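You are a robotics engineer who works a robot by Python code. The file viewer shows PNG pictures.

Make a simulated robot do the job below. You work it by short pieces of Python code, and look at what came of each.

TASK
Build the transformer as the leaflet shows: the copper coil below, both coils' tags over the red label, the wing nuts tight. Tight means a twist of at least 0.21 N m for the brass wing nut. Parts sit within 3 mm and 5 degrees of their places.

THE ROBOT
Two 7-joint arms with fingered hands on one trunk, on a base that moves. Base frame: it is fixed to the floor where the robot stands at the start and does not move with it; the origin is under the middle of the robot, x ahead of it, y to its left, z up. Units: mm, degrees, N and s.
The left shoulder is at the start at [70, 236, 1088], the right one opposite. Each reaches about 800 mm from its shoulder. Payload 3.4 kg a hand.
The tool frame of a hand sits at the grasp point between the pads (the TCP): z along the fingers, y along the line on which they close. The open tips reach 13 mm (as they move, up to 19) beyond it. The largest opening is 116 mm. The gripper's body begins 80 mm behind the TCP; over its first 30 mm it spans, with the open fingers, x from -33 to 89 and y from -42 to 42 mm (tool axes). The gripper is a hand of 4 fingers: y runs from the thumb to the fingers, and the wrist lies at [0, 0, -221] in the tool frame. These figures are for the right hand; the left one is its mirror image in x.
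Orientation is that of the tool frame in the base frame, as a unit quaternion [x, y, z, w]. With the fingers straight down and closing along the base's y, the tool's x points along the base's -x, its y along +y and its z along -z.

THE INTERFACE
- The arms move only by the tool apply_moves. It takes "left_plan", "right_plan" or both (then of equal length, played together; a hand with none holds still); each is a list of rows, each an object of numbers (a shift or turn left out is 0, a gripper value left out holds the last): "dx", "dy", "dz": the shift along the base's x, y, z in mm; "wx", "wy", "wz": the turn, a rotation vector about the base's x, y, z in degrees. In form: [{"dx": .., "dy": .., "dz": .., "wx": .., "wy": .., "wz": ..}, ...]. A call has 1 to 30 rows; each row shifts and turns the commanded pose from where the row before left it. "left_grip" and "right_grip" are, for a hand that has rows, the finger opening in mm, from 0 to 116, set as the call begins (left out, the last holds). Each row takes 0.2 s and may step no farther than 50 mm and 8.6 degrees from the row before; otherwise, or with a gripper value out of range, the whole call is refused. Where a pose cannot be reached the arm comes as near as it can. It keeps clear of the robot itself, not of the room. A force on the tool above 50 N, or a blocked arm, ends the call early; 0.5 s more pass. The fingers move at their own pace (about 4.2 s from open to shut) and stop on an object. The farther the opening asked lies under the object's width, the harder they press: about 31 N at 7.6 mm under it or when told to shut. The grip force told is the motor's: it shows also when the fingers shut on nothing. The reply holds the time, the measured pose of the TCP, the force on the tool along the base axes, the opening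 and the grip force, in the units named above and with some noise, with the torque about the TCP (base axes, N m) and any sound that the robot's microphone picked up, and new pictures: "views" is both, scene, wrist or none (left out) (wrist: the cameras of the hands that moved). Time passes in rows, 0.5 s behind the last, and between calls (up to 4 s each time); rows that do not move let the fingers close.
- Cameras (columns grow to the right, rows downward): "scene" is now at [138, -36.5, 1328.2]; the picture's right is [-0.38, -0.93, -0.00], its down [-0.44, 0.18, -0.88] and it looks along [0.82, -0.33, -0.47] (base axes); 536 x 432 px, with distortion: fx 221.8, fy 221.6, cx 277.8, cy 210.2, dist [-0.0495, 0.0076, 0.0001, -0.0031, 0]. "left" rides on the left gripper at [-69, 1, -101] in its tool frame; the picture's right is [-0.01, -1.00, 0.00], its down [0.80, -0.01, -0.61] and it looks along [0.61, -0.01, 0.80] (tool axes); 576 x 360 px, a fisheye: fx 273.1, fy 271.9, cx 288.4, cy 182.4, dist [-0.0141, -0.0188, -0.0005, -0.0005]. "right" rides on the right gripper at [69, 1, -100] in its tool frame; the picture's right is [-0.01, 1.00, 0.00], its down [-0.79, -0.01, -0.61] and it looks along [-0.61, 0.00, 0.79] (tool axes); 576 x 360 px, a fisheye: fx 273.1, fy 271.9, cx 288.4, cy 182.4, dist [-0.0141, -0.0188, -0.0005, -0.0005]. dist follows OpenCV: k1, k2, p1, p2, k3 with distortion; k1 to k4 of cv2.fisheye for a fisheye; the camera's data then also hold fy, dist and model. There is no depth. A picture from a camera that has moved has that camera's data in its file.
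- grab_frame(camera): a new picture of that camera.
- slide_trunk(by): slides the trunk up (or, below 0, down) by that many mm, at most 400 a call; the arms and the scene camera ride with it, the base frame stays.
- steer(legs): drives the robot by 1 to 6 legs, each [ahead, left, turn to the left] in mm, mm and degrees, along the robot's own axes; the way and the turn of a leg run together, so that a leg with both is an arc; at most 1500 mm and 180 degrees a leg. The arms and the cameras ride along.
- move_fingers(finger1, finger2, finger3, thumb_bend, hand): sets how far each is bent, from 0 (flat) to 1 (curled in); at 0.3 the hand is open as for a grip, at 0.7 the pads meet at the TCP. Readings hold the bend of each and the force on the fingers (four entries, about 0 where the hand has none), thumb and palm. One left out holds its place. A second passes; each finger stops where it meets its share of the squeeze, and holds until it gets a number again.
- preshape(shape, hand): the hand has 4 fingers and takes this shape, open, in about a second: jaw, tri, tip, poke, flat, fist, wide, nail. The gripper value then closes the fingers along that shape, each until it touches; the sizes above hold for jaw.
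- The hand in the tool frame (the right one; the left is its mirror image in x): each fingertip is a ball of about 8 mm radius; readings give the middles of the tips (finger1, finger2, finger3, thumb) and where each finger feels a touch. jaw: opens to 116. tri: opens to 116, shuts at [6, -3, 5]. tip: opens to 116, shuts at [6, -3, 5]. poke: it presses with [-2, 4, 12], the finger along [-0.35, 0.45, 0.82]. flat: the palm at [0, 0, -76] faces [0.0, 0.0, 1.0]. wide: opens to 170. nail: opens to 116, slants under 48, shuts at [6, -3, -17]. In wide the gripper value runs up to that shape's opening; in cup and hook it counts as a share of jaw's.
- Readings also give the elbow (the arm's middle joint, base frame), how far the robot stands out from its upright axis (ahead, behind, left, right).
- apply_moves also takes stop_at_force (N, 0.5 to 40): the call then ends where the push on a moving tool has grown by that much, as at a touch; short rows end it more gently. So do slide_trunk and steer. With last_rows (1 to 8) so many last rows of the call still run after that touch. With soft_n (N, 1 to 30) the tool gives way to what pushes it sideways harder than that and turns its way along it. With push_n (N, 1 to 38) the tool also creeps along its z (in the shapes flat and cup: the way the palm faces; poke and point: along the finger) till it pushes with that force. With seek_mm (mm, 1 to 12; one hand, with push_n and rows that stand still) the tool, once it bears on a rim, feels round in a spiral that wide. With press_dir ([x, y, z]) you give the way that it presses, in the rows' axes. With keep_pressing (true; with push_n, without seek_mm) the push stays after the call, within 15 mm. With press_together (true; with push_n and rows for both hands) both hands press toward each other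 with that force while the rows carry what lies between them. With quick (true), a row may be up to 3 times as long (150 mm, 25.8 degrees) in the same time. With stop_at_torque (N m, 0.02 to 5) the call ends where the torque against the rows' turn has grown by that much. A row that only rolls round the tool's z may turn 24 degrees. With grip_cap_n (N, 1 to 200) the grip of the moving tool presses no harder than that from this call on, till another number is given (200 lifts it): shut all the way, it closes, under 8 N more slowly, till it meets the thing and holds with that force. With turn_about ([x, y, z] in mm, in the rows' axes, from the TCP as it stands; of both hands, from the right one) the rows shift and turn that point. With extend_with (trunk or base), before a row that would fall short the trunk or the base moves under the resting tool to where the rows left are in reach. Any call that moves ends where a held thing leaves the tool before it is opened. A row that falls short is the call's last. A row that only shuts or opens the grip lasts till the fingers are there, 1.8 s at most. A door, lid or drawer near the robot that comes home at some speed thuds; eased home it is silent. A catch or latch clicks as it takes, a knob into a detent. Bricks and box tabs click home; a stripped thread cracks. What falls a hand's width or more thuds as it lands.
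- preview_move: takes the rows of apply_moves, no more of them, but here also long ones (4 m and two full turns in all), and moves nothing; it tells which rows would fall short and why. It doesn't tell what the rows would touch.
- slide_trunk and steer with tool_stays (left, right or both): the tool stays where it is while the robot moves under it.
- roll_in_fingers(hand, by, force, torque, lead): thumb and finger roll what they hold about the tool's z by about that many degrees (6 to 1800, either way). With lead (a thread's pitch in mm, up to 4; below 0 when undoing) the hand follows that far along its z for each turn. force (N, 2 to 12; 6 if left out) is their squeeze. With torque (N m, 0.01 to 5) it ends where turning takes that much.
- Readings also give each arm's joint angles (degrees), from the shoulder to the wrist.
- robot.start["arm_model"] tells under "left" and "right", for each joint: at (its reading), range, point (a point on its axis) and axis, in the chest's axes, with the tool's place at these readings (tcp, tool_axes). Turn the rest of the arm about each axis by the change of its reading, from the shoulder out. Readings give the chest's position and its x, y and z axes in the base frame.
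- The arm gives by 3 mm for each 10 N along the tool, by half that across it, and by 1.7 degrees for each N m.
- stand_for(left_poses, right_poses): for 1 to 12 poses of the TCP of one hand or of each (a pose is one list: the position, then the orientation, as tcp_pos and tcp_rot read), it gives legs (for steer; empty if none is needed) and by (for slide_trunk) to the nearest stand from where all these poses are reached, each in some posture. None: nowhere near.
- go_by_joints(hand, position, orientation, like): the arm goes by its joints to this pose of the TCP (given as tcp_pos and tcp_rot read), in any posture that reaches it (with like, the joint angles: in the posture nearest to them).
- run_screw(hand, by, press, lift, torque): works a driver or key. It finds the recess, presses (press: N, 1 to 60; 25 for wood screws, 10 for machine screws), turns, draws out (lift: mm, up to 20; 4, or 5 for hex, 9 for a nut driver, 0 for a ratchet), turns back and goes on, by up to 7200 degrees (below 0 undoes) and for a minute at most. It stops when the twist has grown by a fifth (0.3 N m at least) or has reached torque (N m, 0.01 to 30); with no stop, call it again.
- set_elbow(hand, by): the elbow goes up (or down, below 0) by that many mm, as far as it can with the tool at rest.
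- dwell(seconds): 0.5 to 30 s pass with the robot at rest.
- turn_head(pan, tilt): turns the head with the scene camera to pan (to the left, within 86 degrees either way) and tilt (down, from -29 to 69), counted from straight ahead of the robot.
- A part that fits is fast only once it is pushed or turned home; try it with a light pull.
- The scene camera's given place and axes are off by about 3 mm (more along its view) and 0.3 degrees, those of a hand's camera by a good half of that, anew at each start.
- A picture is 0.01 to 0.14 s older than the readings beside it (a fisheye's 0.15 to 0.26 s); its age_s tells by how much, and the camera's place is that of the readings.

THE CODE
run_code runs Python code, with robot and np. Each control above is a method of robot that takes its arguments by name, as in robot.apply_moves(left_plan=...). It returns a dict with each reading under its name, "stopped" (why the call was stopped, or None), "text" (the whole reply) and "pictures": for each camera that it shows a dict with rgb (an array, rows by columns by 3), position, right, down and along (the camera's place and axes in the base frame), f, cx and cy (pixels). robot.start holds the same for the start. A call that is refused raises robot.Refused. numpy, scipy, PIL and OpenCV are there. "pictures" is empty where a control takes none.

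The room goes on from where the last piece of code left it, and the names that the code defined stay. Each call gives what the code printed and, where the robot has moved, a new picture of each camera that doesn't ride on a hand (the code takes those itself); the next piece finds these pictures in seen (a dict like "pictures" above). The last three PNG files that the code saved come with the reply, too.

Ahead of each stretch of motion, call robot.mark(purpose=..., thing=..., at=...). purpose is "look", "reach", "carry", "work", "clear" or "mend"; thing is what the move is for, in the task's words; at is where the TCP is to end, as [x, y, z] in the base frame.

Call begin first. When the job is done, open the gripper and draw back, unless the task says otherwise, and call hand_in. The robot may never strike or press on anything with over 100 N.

Request:
begin()

```text
The code runs in /workdir/runs/start0.
clock: 0.0
left_tcp_pos: [568.7, 39.2, 1090.0]
left_tcp_rot: [0.001, 1.0, 0.001, -0.002]
left_force: [0.3, 0.0, 1.0]
left_torque: [0.0, -0.02, 0.02]
left_gripper_width: 115.9
left_grasp_force: 0.1
left_shape: jaw
left_bend: [0.3, 0.3, 0.3, 0.3]
left_finger forces: [0.0, 0.1, 0.1, 0.0, 0.0, 0.1]
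left_fingertips: [[-18.4, 66.3, 4.7], [18.9, 65.9, 4.8], [19.1, -65.6, 5.3], [-18.7, -66.0, 4.4]]
left_joint angles: [109.8, -10.3, -65.6, 19.8, 77.2, -115.3, 121.5]
left_elbow: [315.0, 159.2, 1189.4]
right_tcp_pos: [397.6, -342.0, 1132.3]
right_tcp_rot: [0.0, 1.0, 0.001, -0.001]
right_force: [-0.2, 1.2, 0.5]
right_torque: [0.0, 0.01, -0.03]
right_gripper_width: 115.9
right_grasp_force: 0.0
right_shape: jaw
right_bend: [0.3, 0.3, 0.3, 0.3]
right_finger forces: [0.1, 0.0, 0.1, 0.1, 0.1, 0.0]
right_fingertips: [[19.8, 65.5, 4.8], [-19.3, 65.3, 5.2], [-18.7, -66.0, 4.9], [18.5, -66.0, 4.6]]
right_joint angles: [-10.6, 126.7, 36.0, 94.8, 129.3, -105.2, -64.4]
right_elbow: [126.5, -445.2, 1256.9]
trunk travel left (down, up): [-595.0, 345.0]
robot x, y, heading: [0.5, 1.2, 0.1]
stands out: [664.0, 263.0, 296.0, 522.0]
chest position: [3.1, -1.5, 1089.0]
chest axes: [[1.0, 0.0, -0.0027], [0.0, 1.0, 0.0014], [0.0027, -0.0014, 1.0]]
head pan, tilt: [-22.3, 28.0]
at 0 s; pictures: scene
```

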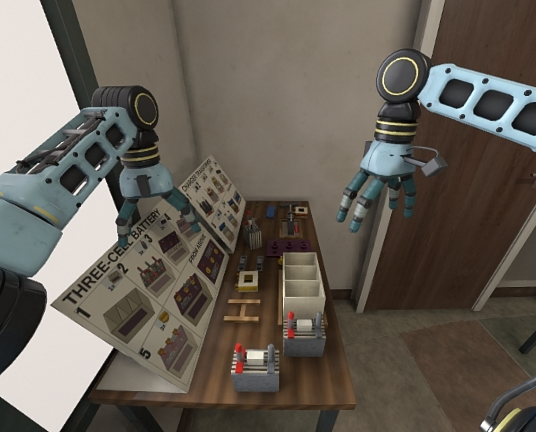

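```python
import numpy as np, cv2
from PIL import Image
print(robot.start.keys())
print(robot.start['text'] if 'text' in robot.start else '')
print(robot.start['arm_model'])
def save(p,name,scale=2,box=None):
    im=Image.fromarray(p['rgb'])
    if box: im=im.crop(box)
    im=im.resize((int(im.width*scale),int(im.height*scale)),Image.LANCZOS)
    im.save(name)
P={}
for c in ['scene','left','right']:
    r=robot.grab_frame(camera=c)
    print(r.keys())
    p=r['pictures'][c]; P[c]=p
    print({k:v for k,v in p.items() if k!='rgb'})
    save(p,c+'.png',2.5)
```

```text
dict_keys(['stopped', 'text', 'clock', 'left_tcp_pos', 'left_tcp_rot', 'left_force', 'left_torque', 'left_gripper_width', 'left_grasp_force', 'left_shape', 'left_bend', 'left_finger forces', 'left_fingertips', 'left_joint angles', 'left_elbow', 'right_tcp_pos', 'right_tcp_rot', 'right_force', 'right_torque', 'right_gripper_width', 'right_grasp_force', 'right_shape', 'right_bend', 'right_finger forces', 'right_fingertips', 'right_joint angles', 'right_elbow', 'trunk travel left (down, up)', 'robot x, y, heading', 'stands out', 'chest position', 'chest axes', 'head pan, tilt', 'pictures', 'arm_model'])
clock: 0.0
left_tcp_pos: [568.7, 39.2, 1090.0]
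left_tcp_rot: [0.001, 1.0, 0.001, -0.002]
left_force: [0.3, 0.0, 1.0]
left_torque: [0.0, -0.02, 0.02]
left_gripper_width: 115.9
left_grasp_force: 0.1
left_shape: jaw
left_bend: [0.3, 0.3, 0.3, 0.3]
left_finger forces: [0.0, 0.1, 0.1, 0.0, 0.0, 0.1]
left_fingertips: [[-18.4, 66.3, 4.7], [18.9, 65.9, 4.8], [19.1, -65.6, 5.3], [-18.7, -66.0, 4.4]]
left_joint angles: [109.8, -10.3, -65.6, 19.8, 77.2, -115.3, 121.5]
left_elbow: [315.0, 159.2, 1189.4]
right_tcp_pos: [397.6, -342.0, 1132.3]
right_tcp_rot: [0.0, 1.0, 0.001, -0.001]
right_force: [-0.2, 1.2, 0.5]
right_torque: [0.0, 0.01, -0.03]
right_gripper_width: 115.9
right_grasp_force: 0.0
right_shape: jaw
right_bend: [0.3, 0.3, 0.3, 0.3]
right_finger forces: [0.1, 0.0, 0.1, 0.1, 0.1, 0.0]
right_fingertips: [[19.8, 65.5, 4.8], [-19.3, 65.3, 5.2], [-18.7, -66.0, 4.9], [18.5, -66.0, 4.6]]
right_joint angles: [-10.6, 126.7, 36.0, 94.8, 129.3, -105.2, -64.4]
right_elbow: [126.5, -445.2, 1256.9]
trunk travel left (down, up): [-595.0, 345.0]
robot x, y, heading: [0.5, 1.2, 0.1]
stands out: [664.0, 263.0, 296.0, 522.0]
chest position: [3.1, -1.5, 1089.0]
chest axes: [[1.0, 0.0, -0.0027], [0.0, 1.0, 0.0014], [0.0027, -0.0014, 1.0]]
head pan, tilt: [-22.3, 28.0]
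{'left': {'at': [109.84, -10.3, -65.59, 19.84, 77.18, -115.32, 121.49], 'range': [[-66.0, 170.0], [-23.0, 147.0], [-147.0, 147.0], [2.0, 144.0], [-164.0, 164.0], [-115.0, 115.0], [-172.0, 172.0]], 'point': [[67.0, 170.7, 0.0], [67.0, 237.6, -0.1], [142.9, 223.0, 27.6], [311.5, 163.2, 101.6], [403.2, 139.8, 137.6], [562.0, 42.4, 226.4], [562.2, 42.4, 171.4]], 'axis': [[0.0, -1.0, 0.0014], [-0.3419, 0.0013, 0.9397], [-0.9246, 0.1784, -0.3367], [0.2419, -0.4079, -0.8804], [-0.7698, 0.4716, -0.43], [-0.5222, -0.8528, -0.0004], [-0.0024, 0.001, 1.0]], 'slides': [False, False, False, False, False, False, False], 'tcp': [562.6, 42.2, 5.0], 'tool_axes': [[-1.0, -0.0002, -0.0024], [-0.0002, 1.0, -0.001], [0.0024, -0.001, -1.0]]}, 'right': {'at': [-10.63, 126.7, 35.96, 94.78, 129.33, -105.17, -64.45], 'range': [[-66.0, 170.0], [-23.0, 147.0], [-147.0, 147.0], [2.0, 144.0], [-164.0, 164.0], [-115.0, 115.0], [-172.0, 172.0]], 'point': [[67.0, -167.7, 0.5], [67.0, -234.6, 0.6], [75.9, -300.3, 48.9], [122.0, -443.6, 170.7], [211.7, -425.1, 214.0], [391.1, -339.1, 268.7], [391.3, -339.1, 213.7]], 'axis': [[0.0, -1.0, 0.0014], [-0.9833, 0.0003, 0.1818], [0.1086, -0.801, 0.5888], [-0.4595, 0.4848, 0.7442], [0.8694, 0.4169, 0.2652], [0.4318, -0.902, 0.0025], [0.0043, -0.0007, -1.0]], 'slides': [False, False, False, False, False, False, False], 'tcp': [392.0, -339.2, 47.3], 'tool_axes': [[-1.0, -0.0005, -0.0043], [-0.0005, 1.0, -0.0007], [0.0043, -0.0007, -1.0]]}}
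dict_keys(['stopped', 'text', 'taken', 'pictures'])
{'position': array([ 138. ,  -36.5, 1328.2]), 'right': array([-3.795e-01, -9.252e-01, -3.000e-04]), 'down': array([-0.4373,  0.1796, -0.8812]), 'along': array([ 0.8153, -0.3343, -0.4727]), 'f': 221.8, 'cx': 277.8, 'cy': 210.2, 'fy': 221.6, 'dist': array([-0.0495,  0.0076,  0.0001, -0.0031,  0.    ]), 'model': 'radial', 'age_s': 0.039}
dict_keys(['stopped', 'text', 'taken', 'pictures'])
{'position': array([ 637.4,   39.4, 1191. ]), 'right': array([ 0.0091, -1.    , -0.0011]), 'down': array([-0.7928, -0.0079,  0.6094]), 'along': array([-0.6094, -0.0047, -0.7929]), 'f': 273.1, 'cx': 288.4, 'cy': 182.4, 'fy': 271.9, 'dist': array([-0.0141, -0.0188, -0.0005, -0.0005]), 'model': 'fisheye', 'age_s': 0.238}
dict_keys(['stopped', 'text', 'taken', 'pictures'])
{'position': array([ 329.5, -341.1, 1233. ]), 'right': array([0.0084, 1.    , 0.0022]), 'down': array([ 0.7952, -0.008 ,  0.6063]), 'along': array([ 0.6063, -0.0034, -0.7953]), 'f': 273.1, 'cx': 288.4, 'cy': 182.4, 'fy': 271.9, 'dist': array([-0.0141, -0.0188, -0.0005, -0.0005]), 'model': 'fisheye', 'age_s': 0.248}
at 0 s; pictures: scene.png, left.png, right.png
```

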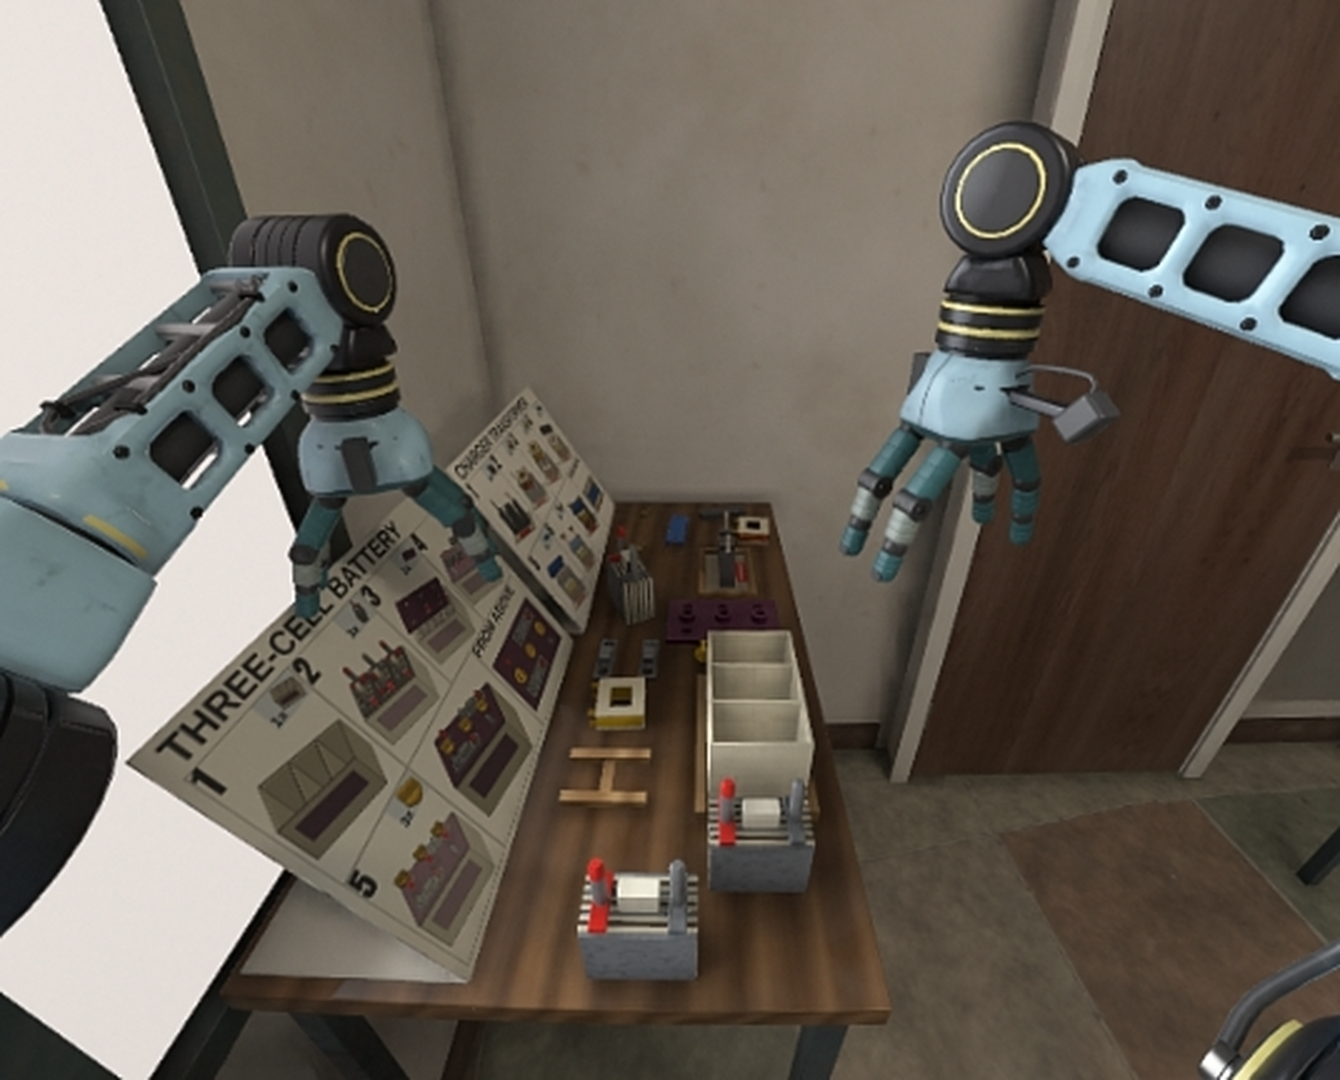

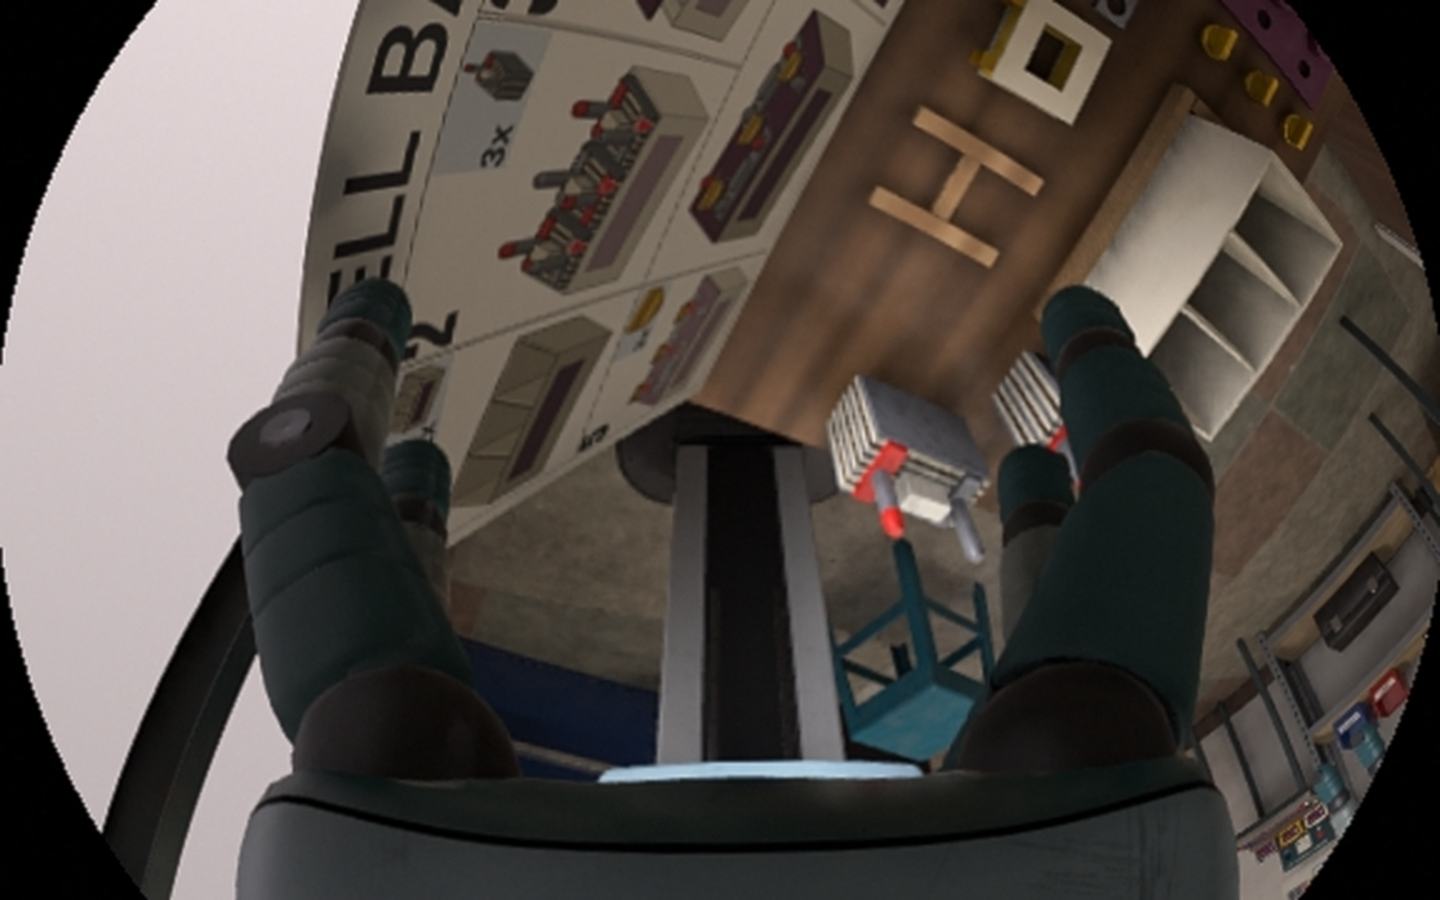

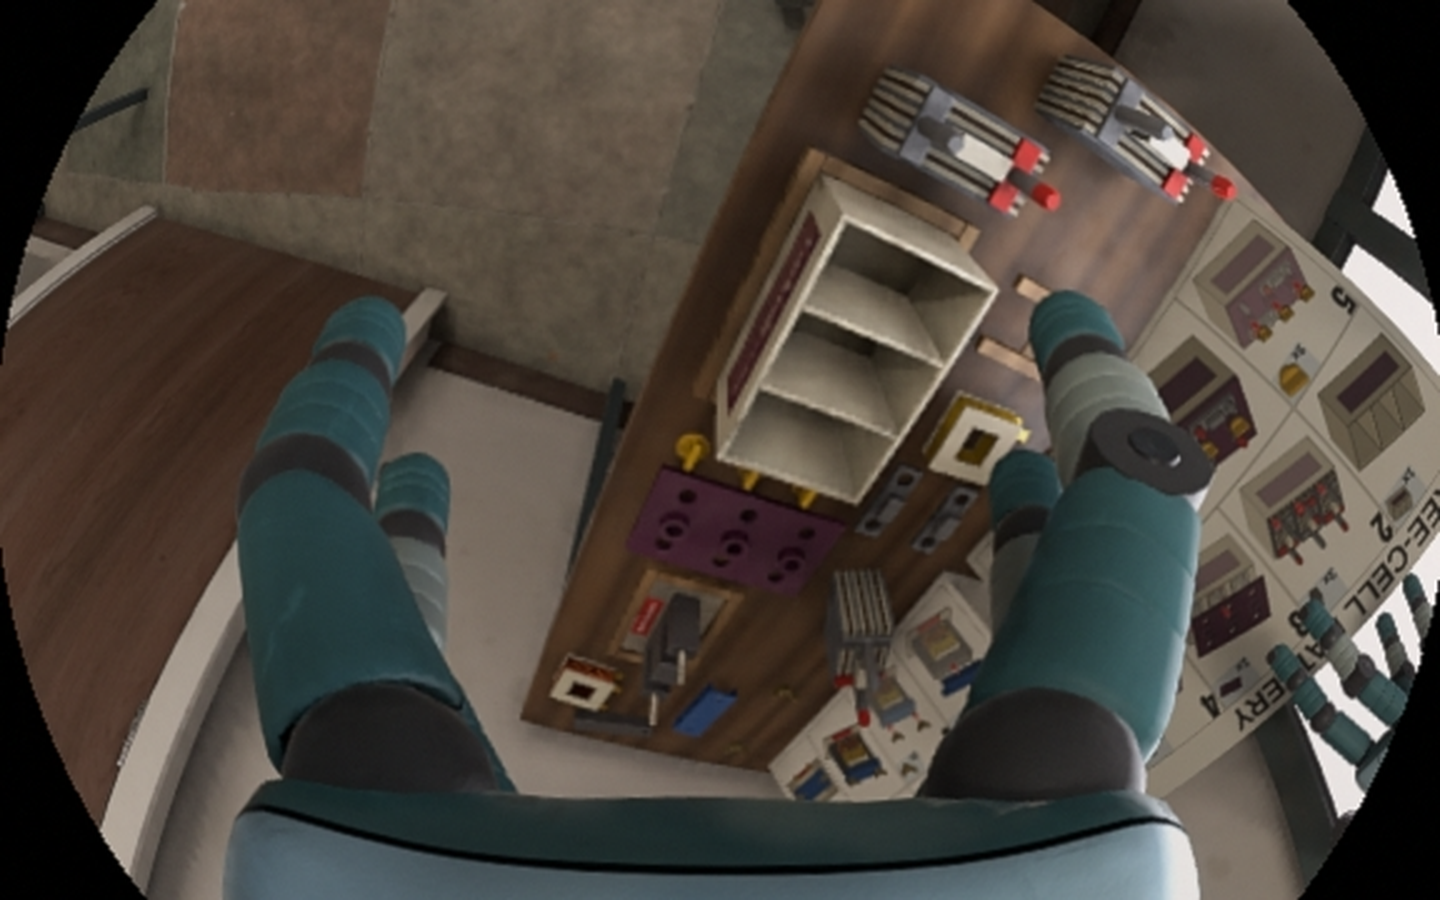

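```python
from scipy.spatial.transform import Rotation as Rot
from scipy.optimize import least_squares
np.set_printoptions(precision=1,suppress=True,linewidth=160)
def KD(p):
    return np.array([[p['f'],0,p['cx']],[0,p['fy'],p['cy']],[0,0,1.]]),np.array(p['dist'],float)
def CR(p):
    M=np.array([p['right'],p['down'],p['along']]).T
    u,s,vt=np.linalg.svd(M); return u@vt
def ray(p,uv):
    K,D=KD(p); uv=np.array(uv,float).reshape(-1,1,2)
    if p['model']=='fisheye':
        x=(uv[:,0,0]-K[0,2])/K[0,0]; y=(uv[:,0,1]-K[1,2])/K[1,1]
        td=np.hypot(x,y)+1e-12; t=td.copy()
        for i in range(20):
            f=t*(1+D[0]*t**2+D[1]*t**4+D[2]*t**6+D[3]*t**8)-td
            df=1+3*D[0]*t**2+5*D[1]*t**4+7*D[2]*t**6+9*D[3]*t**8
            t-=f/df
        d=np.stack([np.sin(t)*x/td,np.sin(t)*y/td,np.cos(t)],1)
    else:
        n=cv2.undistortPointsIter(uv,K,D,None,None,(3,100,1e-9))[:,0] if hasattr(cv2,'undistortPointsIter') else cv2.undistortPoints(uv,K,D)[:,0]
        d=np.c_[n,np.ones(len(n))]; d/=np.linalg.norm(d,axis=1)[:,None]
    d=d@CR(p).T
    return d[0] if len(d)==1 else d
def proj(p,X):
    K,D=KD(p); X=np.array(X,float); sh=X.shape
    Xc=(X.reshape(-1,3)-p['position'])@CR(p)
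    if p['model']=='fisheye':
        r=np.hypot(Xc[:,0],Xc[:,1])+1e-12; t=np.arctan2(r,Xc[:,2])
        td=t*(1+D[0]*t**2+D[1]*t**4+D[2]*t**6+D[3]*t**8)
        td=np.where(t>1.5,10,td)
        x=td*Xc[:,0]/r; y=td*Xc[:,1]/r
    else:
        z=np.where(Xc[:,2]>1,Xc[:,2],1e-3)
        a=Xc[:,0]/z; b=Xc[:,1]/z; r2=a*a+b*b
        k=1+D[0]*r2+D[1]*r2**2+D[4]*r2**3
        x=a*k+2*D[2]*a*b+D[3]*(r2+2*a*a); y=b*k+D[2]*(r2+2*b*b)+2*D[3]*a*b
    return np.stack([K[0,0]*x+K[0,2],K[1,1]*y+K[1,2]],1).reshape(sh[:-1]+(2,))
def onz(p,uv,z):
    d=np.atleast_2d(ray(p,uv)); t=(z-p['position'][2])/d[:,2]
    X=p['position']+d*t[:,None]
    return X[0] if len(X)==1 else X
def tri(obs):
    A=np.zeros((3,3));b=np.zeros(3)
    for p,uv in obs:
        d=ray(p,uv);M=np.eye(3)-np.outer(d,d);A+=M;b+=M@p['position']
    X=np.linalg.solve(A,b)
    return X,[float(np.round(np.linalg.norm(proj(p,X)-uv),1)) for p,uv in obs]
def px(u,v,s=2.5,o=(0,0)): return np.array([(u+.5)/s-.5+o[0],(v+.5)/s-.5+o[1]])
S0,L0,R0=P['scene'],P['left'],P['right']
print('far right corner',tri([(S0,px(772,503)),(R0,px(523,718))]))
print('H corner',tri([(S0,px(560,793)),(L0,px(871,205))]))
print('leaflet foot',tri([(S0,px(470,981)),(L0,px(690,400))]))
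print('box corner',tri([(S0,px(708,742)),(R0,px(997,291))]))
print('blue',tri([(S0,px(677,528)),(R0,px(706,712))]))
print('copper coil',tri([(S0,px(753,524)),(R0,px(581,691))]))
print('yellow coil',tri([(S0,px(621,695)),(R0,px(976,446)),(L0,px(1053,58))]))
```

```text
far right corner (array([1065.8, -595.6,  809. ]), [0.3, 0.4])
H corner (array([531.7, -46.5, 817.1]), [0.3, 0.6])
leaflet foot (array([392.9,  54.7, 810.2]), [2.3, 2.4])
box corner (array([ 470.8, -187. ,  897.4]), [0.4, 0.7])
blue (array([1029.9, -364.4,  812.6]), [0.4, 0.7])
copper coil (array([ 978.6, -503.8,  818.8]), [0.4, 0.6])
yellow coil (array([ 635. , -142.6,  823.1]), [0.4, 0.7, 0.3])
at 0 s; pictures: none, as the robot has not moved
```

```python
for n,uv in dict(nr=(890,1012),nl=(222,996),fr=(772,503),fl=(615,502)).items(): print(n,onz(S0,px(*uv),808))
for n,uv in dict(wall1=(835,751),door1=(890,785),door2=(1180,775),wall2=(1330,738),leg=(1305,880)).items(): print(n,onz(S0,px(*uv),0))
def ortho(p,z,c,size,res,ang=0):
    # picture: up = direction ang (deg from base x)
    a=np.radians(ang); up=np.array([np.cos(a),np.sin(a)]); rt=np.array([np.sin(a),-np.cos(a)])
    W,H=int(size[0]/res),int(size[1]/res)
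    j,i=np.meshgrid(np.arange(W),np.arange(H))
    xy=np.array(c[:2])+((j-W/2)*res)[...,None]*rt+((H/2-i)*res)[...,None]*up
    X=np.dstack([xy,np.full((H,W),z)])
    uv=proj(p,X).astype(np.float32)
    return cv2.remap(p['rgb'],uv[...,0],uv[...,1],cv2.INTER_CUBIC)
a=ortho(R0,0,(300,-500),(3000,3000),4); b=ortho(L0,0,(300,-500),(3000,3000),4)
Image.fromarray(np.hstack([a,b])).save('floor.png')
```

```text
nr [ 249.4 -244.6  808. ]
nl [452.8 234.1 808. ]
fr [1070.5 -597.9  808. ]
fl [1203.8 -286.1  808. ]
wall1 [ 994.7 -827.7    0. ]
door1 [ 839.1 -901.4    0. ]
door2 [  523.4 -1685.4    -0. ]
wall2 [  403.1 -2270.2     0. ]
leg [  212.9 -1652.9     0. ]
at 0 s; pictures: floor.png
```

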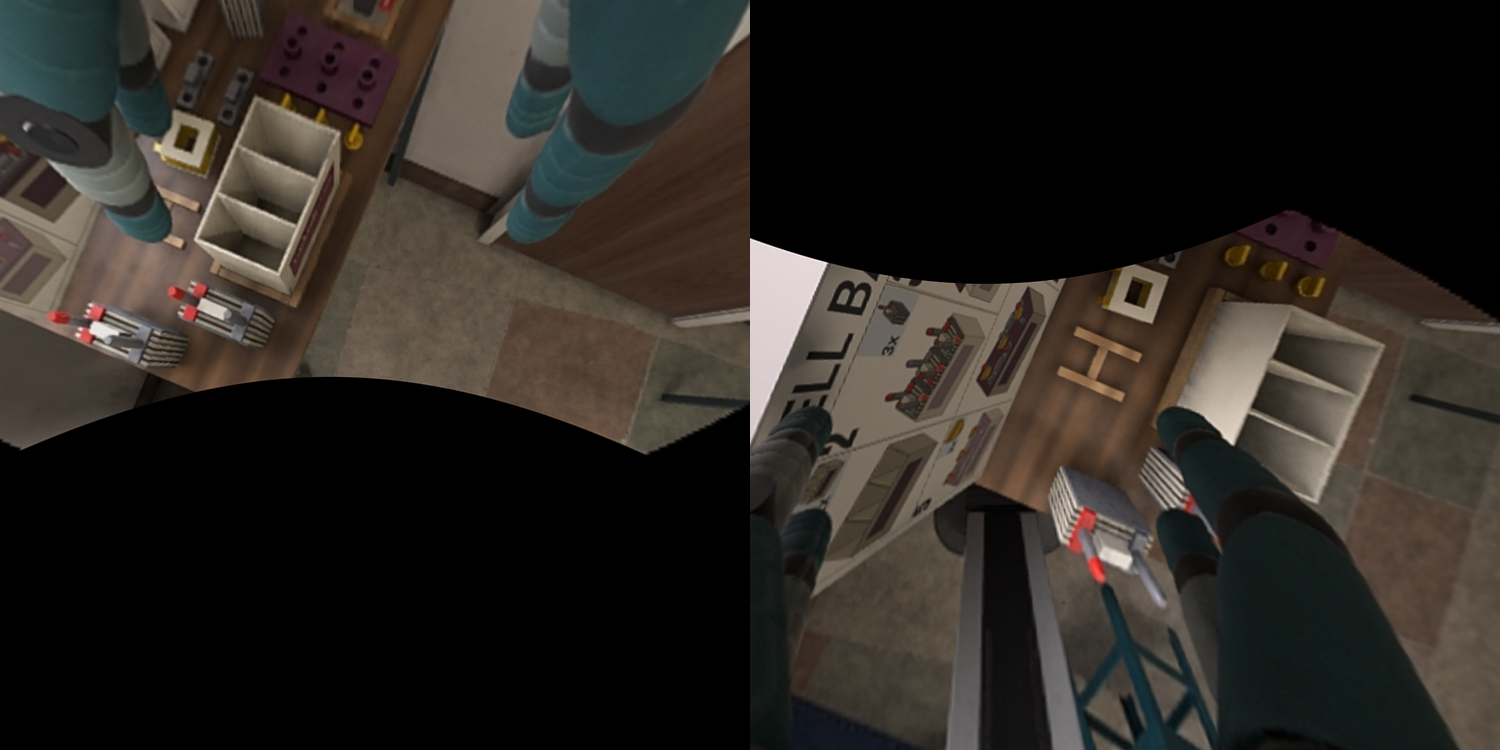

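```python
robot.mark(purpose="look",thing="floor beside the table",at=[398,-342,1132])
r=robot.turn_head(pan=-80,tilt=50)
S1=r['pictures']['scene']; save(S1,'scene.png',2.5)
print(r['text'])
```

```text
clock: 1.7
left_tcp_pos: [568.6, 39.3, 1090.0]
left_tcp_rot: [0.001, 1.0, 0.002, -0.002]
left_force: [-0.9, 0.4, 0.6]
left_torque: [-0.01, 0.0, 0.02]
left_gripper_width: 115.9
left_grasp_force: 0.1
left_shape: jaw
left_bend: [0.3, 0.3, 0.3, 0.3]
left_finger forces: [0.1, 0.0, 0.1, 0.1, 0.0, 0.1]
left_fingertips: [[-18.4, 66.3, 4.7], [18.9, 65.9, 4.8], [19.1, -65.6, 5.3], [-18.7, -66.0, 4.4]]
left_joint angles: [109.9, -10.4, -65.6, 19.5, 77.1, -115.4, 121.3]
left_elbow: [316.4, 158.6, 1189.7]
right_tcp_pos: [397.5, -341.5, 1132.5]
right_tcp_rot: [0.0, 1.0, 0.002, -0.001]
right_force: [-0.8, -1.0, -0.3]
right_torque: [0.0, 0.03, -0.01]
right_gripper_width: 115.9
right_grasp_force: 0.1
right_shape: jaw
right_bend: [0.3, 0.3, 0.3, 0.3]
right_finger forces: [0.0, 0.1, 0.0, 0.0, 0.0, 0.0]
right_fingertips: [[19.8, 65.5, 4.8], [-19.3, 65.3, 5.2], [-18.7, -66.0, 4.9], [18.5, -66.0, 4.6]]
right_joint angles: [-10.7, 126.8, 36.0, 94.8, 129.5, -105.2, -64.4]
right_elbow: [126.8, -445.3, 1259.3]
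trunk travel left (down, up): [-595.0, 345.0]
robot x, y, heading: [0.5, 1.2, 0.1]
stands out: [664.0, 263.0, 296.0, 522.0]
chest position: [3.0, -1.6, 1089.0]
chest axes: [[1.0, 0.0, -0.0027], [0.0, 1.0, 0.0014], [0.0027, -0.0014, 1.0]]
head pan, tilt: [-80.0, 50.0]
at 2 s; pictures: scene, scene.png
```

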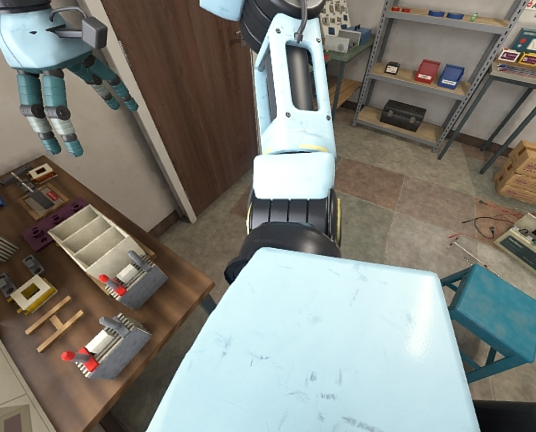

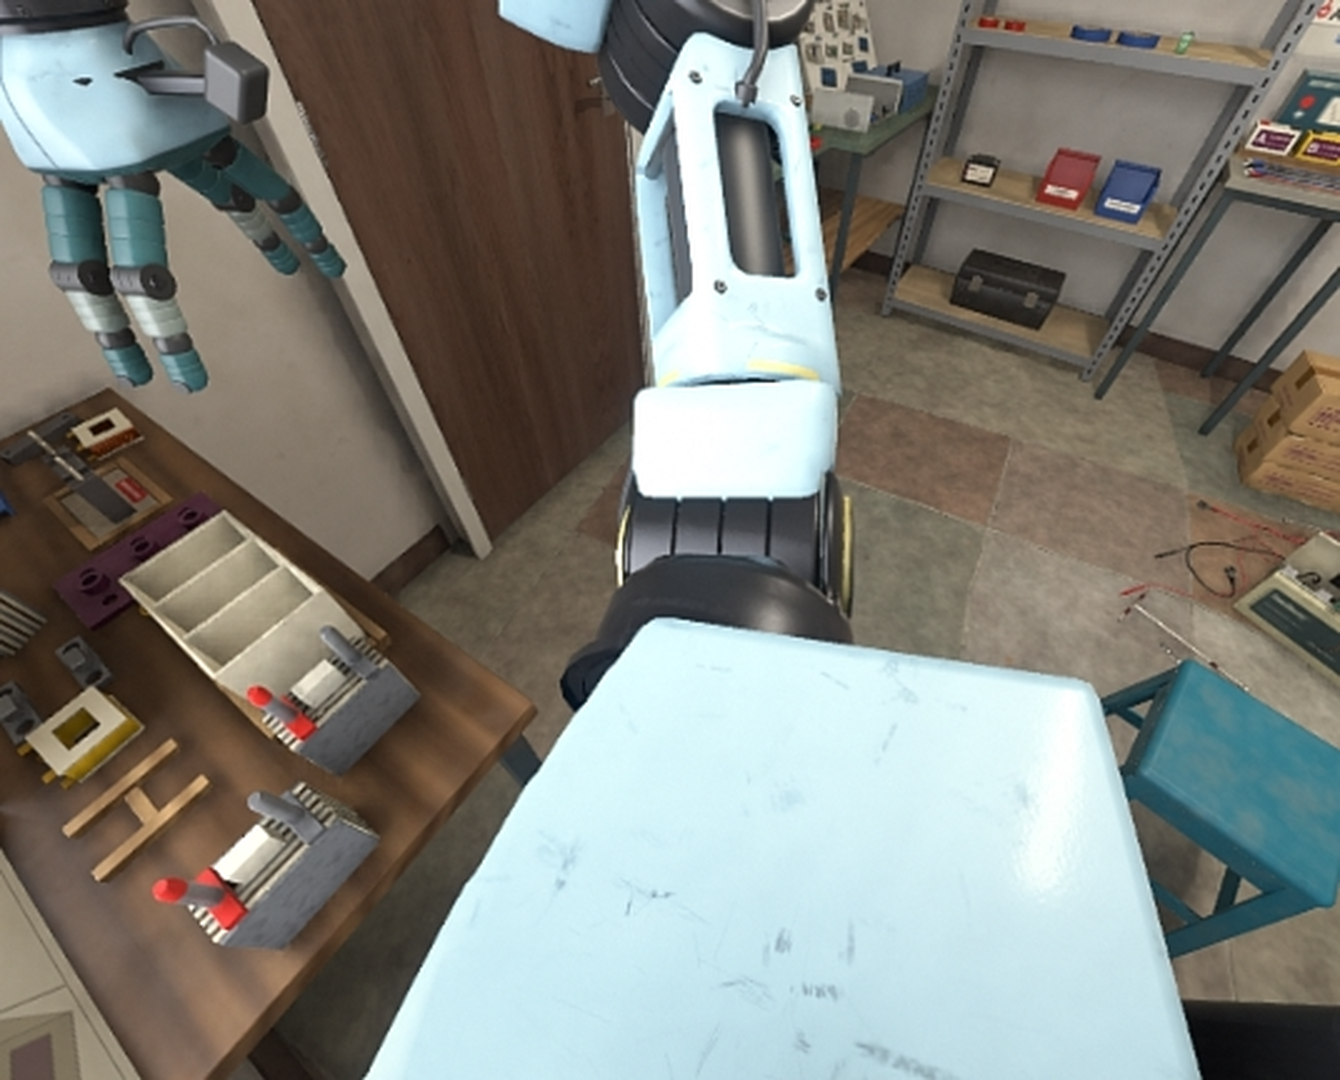

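```python
print({k:v for k,v in S1.items() if k!='rgb'})
print('nr',tri([(S0,px(890,1012)),(S1,px(538,708))]))
print('fr',tri([(S0,px(772,503)),(R0,px(523,718)),(S1,px(108,388))]))
TA=np.radians(-23.3); TO=np.array([249.,-245,0]); U=np.array([np.cos(TA),np.sin(TA),0]); V=np.array([-np.sin(TA),np.cos(TA),0]); Z=np.array([0,0,1.])
def T(X): X=np.array(X,float)-TO; return np.stack([X@U,X@V,X@Z],-1)
def B(x): x=np.array(x,float); return TO+x[...,0:1]*U+x[...,1:2]*V+x[...,2:3]*Z
for a,b in [((1186,660),(990,697)),((1130,768),(930,680)),((1335,890),(850,722))]:
    X,e=tri([(S1,px(*a)),(L0,px(*b))]);print('stool',X,T(X),e)
print('stool foot',T(onz(L0,px(902,541),0)),T(onz(L0,px(980,587),0)))
print('door frame',T(onz(S1,px(483,558),0)),T(onz(S1,px(490,548),0)),T(onz(S1,px(630,425),0)),T(onz(S1,px(445,548),0)))
print('handle',T(tri([(S0,px(1330,447)),(S1,px(592,100))])[0]))
for n,X in dict(blue=[1029.9, -364.4,  812.6],cu=[ 978.6, -503.8,  818.8],ye=[ 635. , -142.6,  823.1],rob=[0,0,0],l=[568.7, 39.2, 1090.0],r=[397.6, -342.0, 1132.3]).items(): print(n,T(X))
X,e=tri([(S0,px(741,572)),(S1,px(130,489)),(R0,px(647,615))]);print('label',T(X),e)
X,e=tri([(S0,px(127,762)),(L0,px(300,560))]);print('leaf top?',T(X),e)
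print('leaf2 foot',T(onz(S0,px(581,633),808)),T(onz(S0,px(615,503),808)),'leaf1',T(onz(S0,px(470,981),808)),T(onz(S0,px(572,640),808)))
def onu(p,uv,u):
    d=ray(p,uv); t=(u-T(p['position'])[0])/(d@U); return p['position']+t*d
print('leaf1 top',T(onu(S0,px(127,762),13)),'leaf2 top',T(onu(S0,px(529,387),885)))
print('nuts',T(onz(R0,px(786,694),812)),T(onz(R0,px(735,750),812)))
print('I bar',T(onz(R0,px(577,720),815)),T(onz(R0,px(650,730),815)))
a=ortho(R0,808,B([450,200,0]),(1000,500),0.8,66.7);Image.fromarray(a).save('o1.png')
save(S0,'c.png',8,(170,145,330,275))
```

```text
{'position': array([  66.9,  -77.7, 1295.8]), 'right': array([-1. , -0.2,  0. ]), 'down': array([-0.1,  0.8, -0.6]), 'along': array([ 0.1, -0.6, -0.8]), 'f': 221.8, 'cx': 277.8, 'cy': 210.2, 'fy': 221.6, 'dist': array([-0.,  0.,  0., -0.,  0.]), 'model': 'radial', 'age_s': 0.039}
nr (array([ 260.8, -265.6,  750.1]), [1.2, 0.9])
fr (array([1068.5, -596.5,  807.2]), [0.3, 0.4, 0.2])
stool [-809.  -684.   324.4] [-798.1 -821.7  324.4] [4.8, 3.3]
stool [-577.5 -431.7  401. ] [-685.2 -498.3  401. ] [3.0, 1.9]
stool [-956.9 -327.9  277. ] [-1074.8  -553.1   277. ] [3.9, 1.7]
stool foot [-655.8 -476.4    0. ] [-723.2 -797.9    0. ]
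door frame [ 809.5 -384.4    0. ] [ 819.9 -421.8    0. ] [  817.1 -1094.8     0. ] [ 932.1 -347.4    0. ]
handle [  761.7 -1028.4   995.3]
blue [764.4 199.2 812.6]
cu [772.5  50.9 818.8]
ye [314.  246.7 823.1]
rob [-325.6  126.5    0. ]
l [ 181.2  387.5 1090. ]
r [ 174.8  -30.3 1132.3]
label [628.2  81.3 801.7] [0.3, 0.2, 0.5]
leaf top? [  28.5  496.8 1044. ] [3.1, 3.8]
leaf2 foot [451.7 325.8 808. ] [888.2 339.2 808. ] leaf1 [ 16.2 329.2 808. ] [435.7 335.6 808. ]
leaf1 top [  13.   475.3 1066. ] leaf2 top [ 885.   489.8 1059.7]
nuts [691.  266.8 812. ] [838.7 268.8 812. ]
I bar [844.2  62.5 815. ] [826.3 150.4 815. ]
at 2 s; pictures: o1.png, c.png
```

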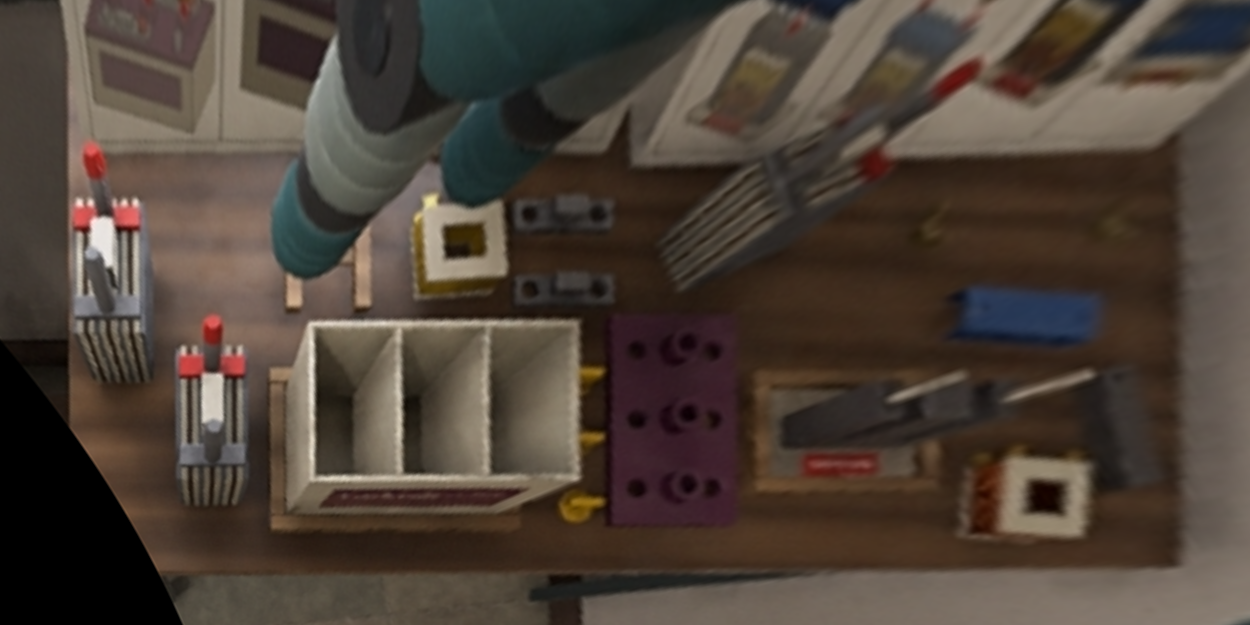

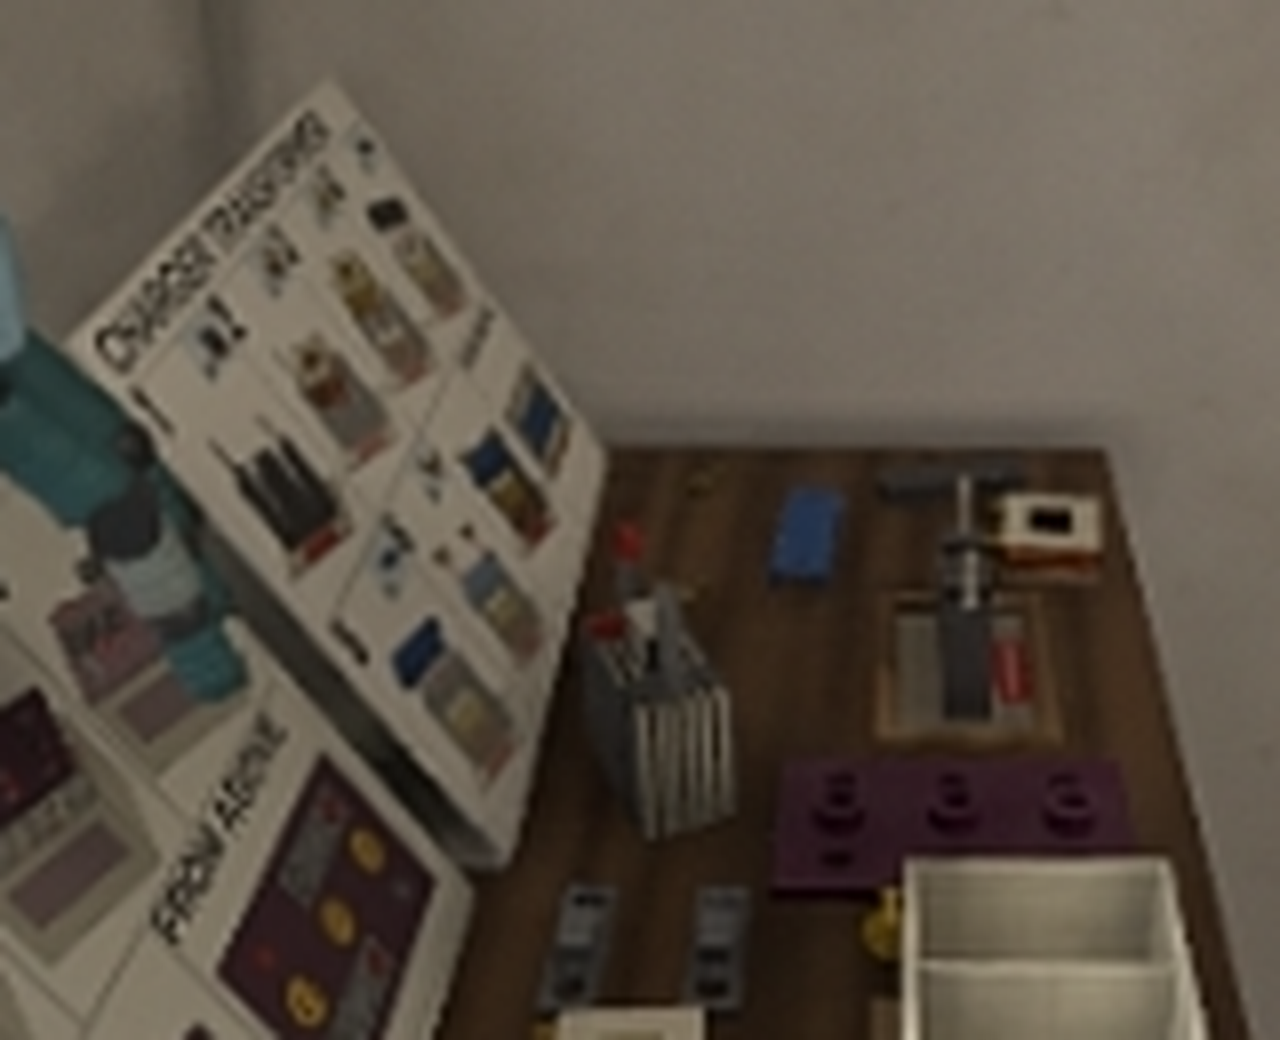

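```python
AM=robot.start['arm_model']
def fk(h,q):
    m=AM[h]; R=np.eye(3); t=np.zeros(3); pts=[]
    for i in range(7):
        a=np.array(m['axis'][i]);a/=np.linalg.norm(a);p=np.array(m['point'][i])
        pts.append(R@p+t)
        Ri=Rot.from_rotvec(a*np.radians(q[i]-m['at'][i])).as_matrix()
        t=R@(p-Ri@p)+t; R=R@Ri
    return R@np.array(m['tcp'])+t, R@np.array(m['tool_axes']).T, np.array(pts)
def ik(h,pos,Rm,q0,elb=None,w=0.02):
    lo,hi=np.array(AM[h]['range']).T
    def f(q):
        p,R,pts=fk(h,q)
        e=[p-pos,200*Rot.from_matrix(Rm.T@R).as_rotvec()]
        e.append(w*(pts[3]-elb) if elb is not None else 0.005*(q-q0))
        return np.concatenate(e)
    s=least_squares(f,np.clip(q0,lo+1,hi-1),bounds=(lo,hi))
    p,R,pts=fk(h,s.x)
    return s.x,np.linalg.norm(s.fun[:6]),pts
def Rdown(yaw): return Rot.from_euler('z',yaw,degrees=True).as_matrix()@np.diag([-1.,1,-1])
for h in ['left','right']:
    print(h,fk(h,np.zeros(7)))
rng=np.random.default_rng(0)
for h,s,yaw in [('right',-1,0),('left',1,180),('left',1,90),('left',1,-90)]:
    sols=[]
    for k in range(8):
        lo,hi=np.array(AM[h]['range']).T
        q,e,pts=ik(h,np.array([380,s*180,-400]),Rdown(yaw),rng.uniform(lo,hi),elb=np.array([100,s*280,-270]))
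        if e<2: print(h,yaw,q,round(e,1),pts[3])
```

```text
left (array([  69.2,  236.4, -798.5]), array([[-0.,  1.,  0.],
       [ 1.,  0., -0.],
       [-0.,  0., -1.]]), array([[  67. ,  170.7,    0. ],
       [  67. ,  237.6,   -0.1],
       [  67.3,  237.5,  -82.2],
       [  96.4,  237.2, -273.6],
       [  68. ,  237. , -370.8],
       [  68.6,  236.6, -577.1],
       [  68.8,  236.6, -632.1]]))
right (array([  69.2, -235.6, -797.8]), array([[ 0.,  1.,  0.],
       [ 1., -0., -0.],
       [-0.,  0., -1.]]), array([[  67. , -167.7,    0.5],
       [  67. , -234.6,    0.6],
       [  67.2, -234.7,  -81.4],
       [  96.4, -235. , -272.8],
       [  68.1, -235.1, -370.1],
       [  68.6, -235.4, -576.4],
       [  68.7, -235.4, -631.4]]))
right 0 [   3.4   14.4  -18.8  113.6 -164.   111.5  114.5] 0.0 [ 110.6 -294.1 -264.3]
right 0 [   3.4   14.4  -18.8  113.6 -164.   111.5  114.5] 0.0 [ 110.6 -294.1 -264.3]
left 180 [   2.3   10.3  -16.6  113.6   11.4 -112.6  -69.2] 0.0 [ 106.   278.1 -269.3]
left 90 [   2.3   10.3  -16.6  113.6   11.4 -112.6 -159.2] 0.0 [ 106.   278.1 -269.4]
left 90 [   3.7   14.5  -19.3  113.6 -164.   111.7   25. ] 0.0 [ 111.8  296.4 -265. ]
left 90 [ -1.8 -14.7  -2.3 113.6 164.  111.7  -4.1] 0.1 [  88.   166.8 -265. ]
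left 90 [   2.3   10.3  -16.6  113.6   11.4 -112.6 -159.2] 0.0 [ 106.   278.1 -269.4]
left -90 [   2.3   10.3  -16.6  113.6   11.4 -112.6   20.8] 0.0 [ 106.   278.1 -269.3]
at 2 s; pictures: none, as the robot has not moved
```

```python
ST={}
def upd(r,show=True,hands=('left','right')):
    global ST
    ST=r
    if show:
        print('t',r['clock'],'stopped:',r['stopped'],'| base',r['robot x, y, heading'],'chest',r['chest position'],'out',r['stands out'])
        for h in hands:
            R=Rot.from_quat(r[h+'_tcp_rot']).as_matrix()
            print(' ',h,'T',T(r[h+'_tcp_pos']),'xdir %.1f'%np.degrees(np.arctan2(R[:,0]@V,R[:,0]@U)),'z',np.round([R[:,2]@U,R[:,2]@V],3).tolist(),'F',r[h+'_force'],'M',np.round(r[h+'_torque'],2).tolist(),'w',r[h+'_gripper_width'],'g',r[h+'_grasp_force'])
            print('     q',np.array(r[h+'_joint angles']),'elbow T',T(r[h+'_elbow']),'ff',r[h+'_finger forces'])
        known=('clock','left_','right_','trunk travel','robot x','stands out','chest','head pan')
        for l in r['text'].split('\n'):
            if not l.startswith(known) or 'touch' in l: print('  >>',l)
    return r
def pose(h): return np.array(ST[h+'_tcp_pos'],float),Rot.from_quat(ST[h+'_tcp_rot']).as_matrix()
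def mkrows(p0,R0_,p1,R1,n=None,step=30,astep=7,rv=None):
    d=np.array(p1)-p0
    w=Rot.from_matrix(R1@R0_.T).as_rotvec(degrees=True) if rv is None else np.array(rv,float)
    if n is None: n=max(1,int(np.ceil(np.linalg.norm(d)/step)),int(np.ceil(np.linalg.norm(w)/astep)))
    return [dict(zip(['dx','dy','dz','wx','wy','wz'],map(float,np.r_[d,w]/n))) for i in range(n)]
robot.mark(purpose="reach",thing="transformer kit (trunk up for the work)",at=[398,-342,1132])
r=upd(robot.slide_trunk(by=260,tool_stays='both'))
```

```text
t 6.4 stopped: the arm was blocked (left forearm on something outside, ahead, 1.30 m up); the commanded pose is now the measured one | base [0.7, 0.9, 0.1] chest [-0.5, -9.6, 1316.2] out [660.0, 263.0, 313.0, 571.0]
  left T [ 179.   382.9 1088.2] xdir -156.7 z [-0.005, 0.007] F [0.7, -0.8, 0.3] M [-0.01, 0.02, -0.01] w 115.9 g 0.1
     q [ 79.6   8.1 -72.2  58.4  72.6 -98.2 137.3] elbow T [-107.   487.3 1275.4] ff [0.0, 0.1, 0.0, 0.0, 0.0, 0.0]
  right T [ 175.   -35.2 1131.2] xdir -156.7 z [-0.003, 0.007] F [0.3, -0.4, 0.2] M [-0.02, 0.0, 0.0] w 115.9 g 0.1
     q [-21.7 111.8  20.5 118.6 106.7 -78.2 -55.2] elbow T [  -6.9 -264.2 1410.7] ff [0.0, 0.0, 0.0, 0.0, 0.1, 0.0]
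  >> the left forearm leant on something, up to 50 N
  >> hardest press of base, trunk or arm so far: 35 N
  >> stops so far: 1
  >> stopped: the arm was blocked (left forearm on something outside, ahead, 1.30 m up); the commanded pose is now the measured one
at 6 s; hardest press of base, trunk or arm so far: 35 N; pictures: scene
```

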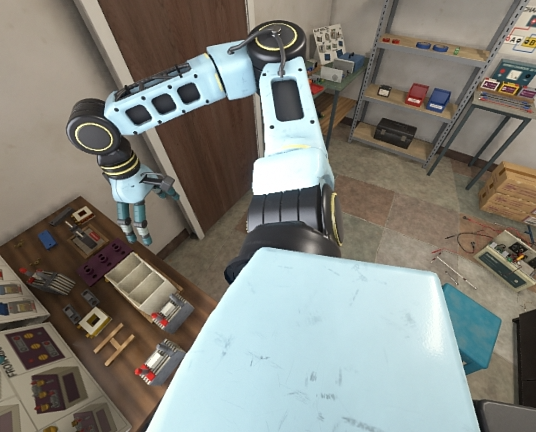

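```python
def legs_to(pts):
    x,y,h=ST['robot x, y, heading']; out=[]
    for (u,v,hd) in pts:
        X=B([u,v,0]); h1=hd+np.degrees(TA); d=X[:2]-[x,y]; th=np.radians(h1-h)
        a=np.radians(h)+th/2
        l=np.array([np.cos(a)*d[0]+np.sin(a)*d[1],-np.sin(a)*d[0]+np.cos(a)*d[1]])
        if abs(th)>1e-6: l*=(th/2)/np.sin(th/2)
        out.append([float(l[0]),float(l[1]),float(h1-h)]); x,y,h=X[0],X[1],h1
    return out
robot.mark(purpose="mend",thing="left forearm off the window",at=[490,-285,1088])
lg=legs_to([(-270,-200,23.4)]);print(lg)
r=upd(robot.steer(legs=lg))
def grab(c):
    return robot.grab_frame(camera=c)['pictures'][c]
L1=grab('left');R1=grab('right');S2=r['pictures']['scene']
save(L1,'left.png',2);save(R1,'right.png',2)
```

```text
[[-79.35288148923611, -322.6539851716355, -2.1371793224034263e-15]]
t 9.3 stopped: None | base [-80.3, -325.0, -0.1] chest [-73.1, -330.9, 1316.4] out [663.0, 263.0, 319.0, 566.0]
  left T [ 237.5   56.6 1087.2] xdir -156.5 z [-0.003, 0.003] F [0.0, 1.2, 0.1] M [0.0, 0.02, 0.02] w 115.9 g 0.1
     q [ 79.7   8.  -72.2  58.6  72.6 -98.4 137.8] elbow T [ -51.5  157.2 1275.1] ff [0.1, 0.0, 0.0, 0.1, 0.0, 0.0]
  right T [ 234.4 -363.3 1131.6] xdir -156.6 z [-0.004, 0.005] F [0.0, 0.4, -0.6] M [-0.04, 0.01, -0.02] w 115.9 g 0.1
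     q [-20.8 110.8  19.9 118.8 106.3 -78.8 -55.5] elbow T [  48.3 -598.8 1405.7] ff [0.1, 0.0, 0.0, 0.0, 0.0, 0.1]
  >> the left forearm leant on something, up to 25 N
  >> hardest press of base, trunk or arm so far: 35 N
  >> stops so far: 1
at 9 s; hardest press of base, trunk or arm so far: 35 N; pictures: scene, left.png, right.png
```

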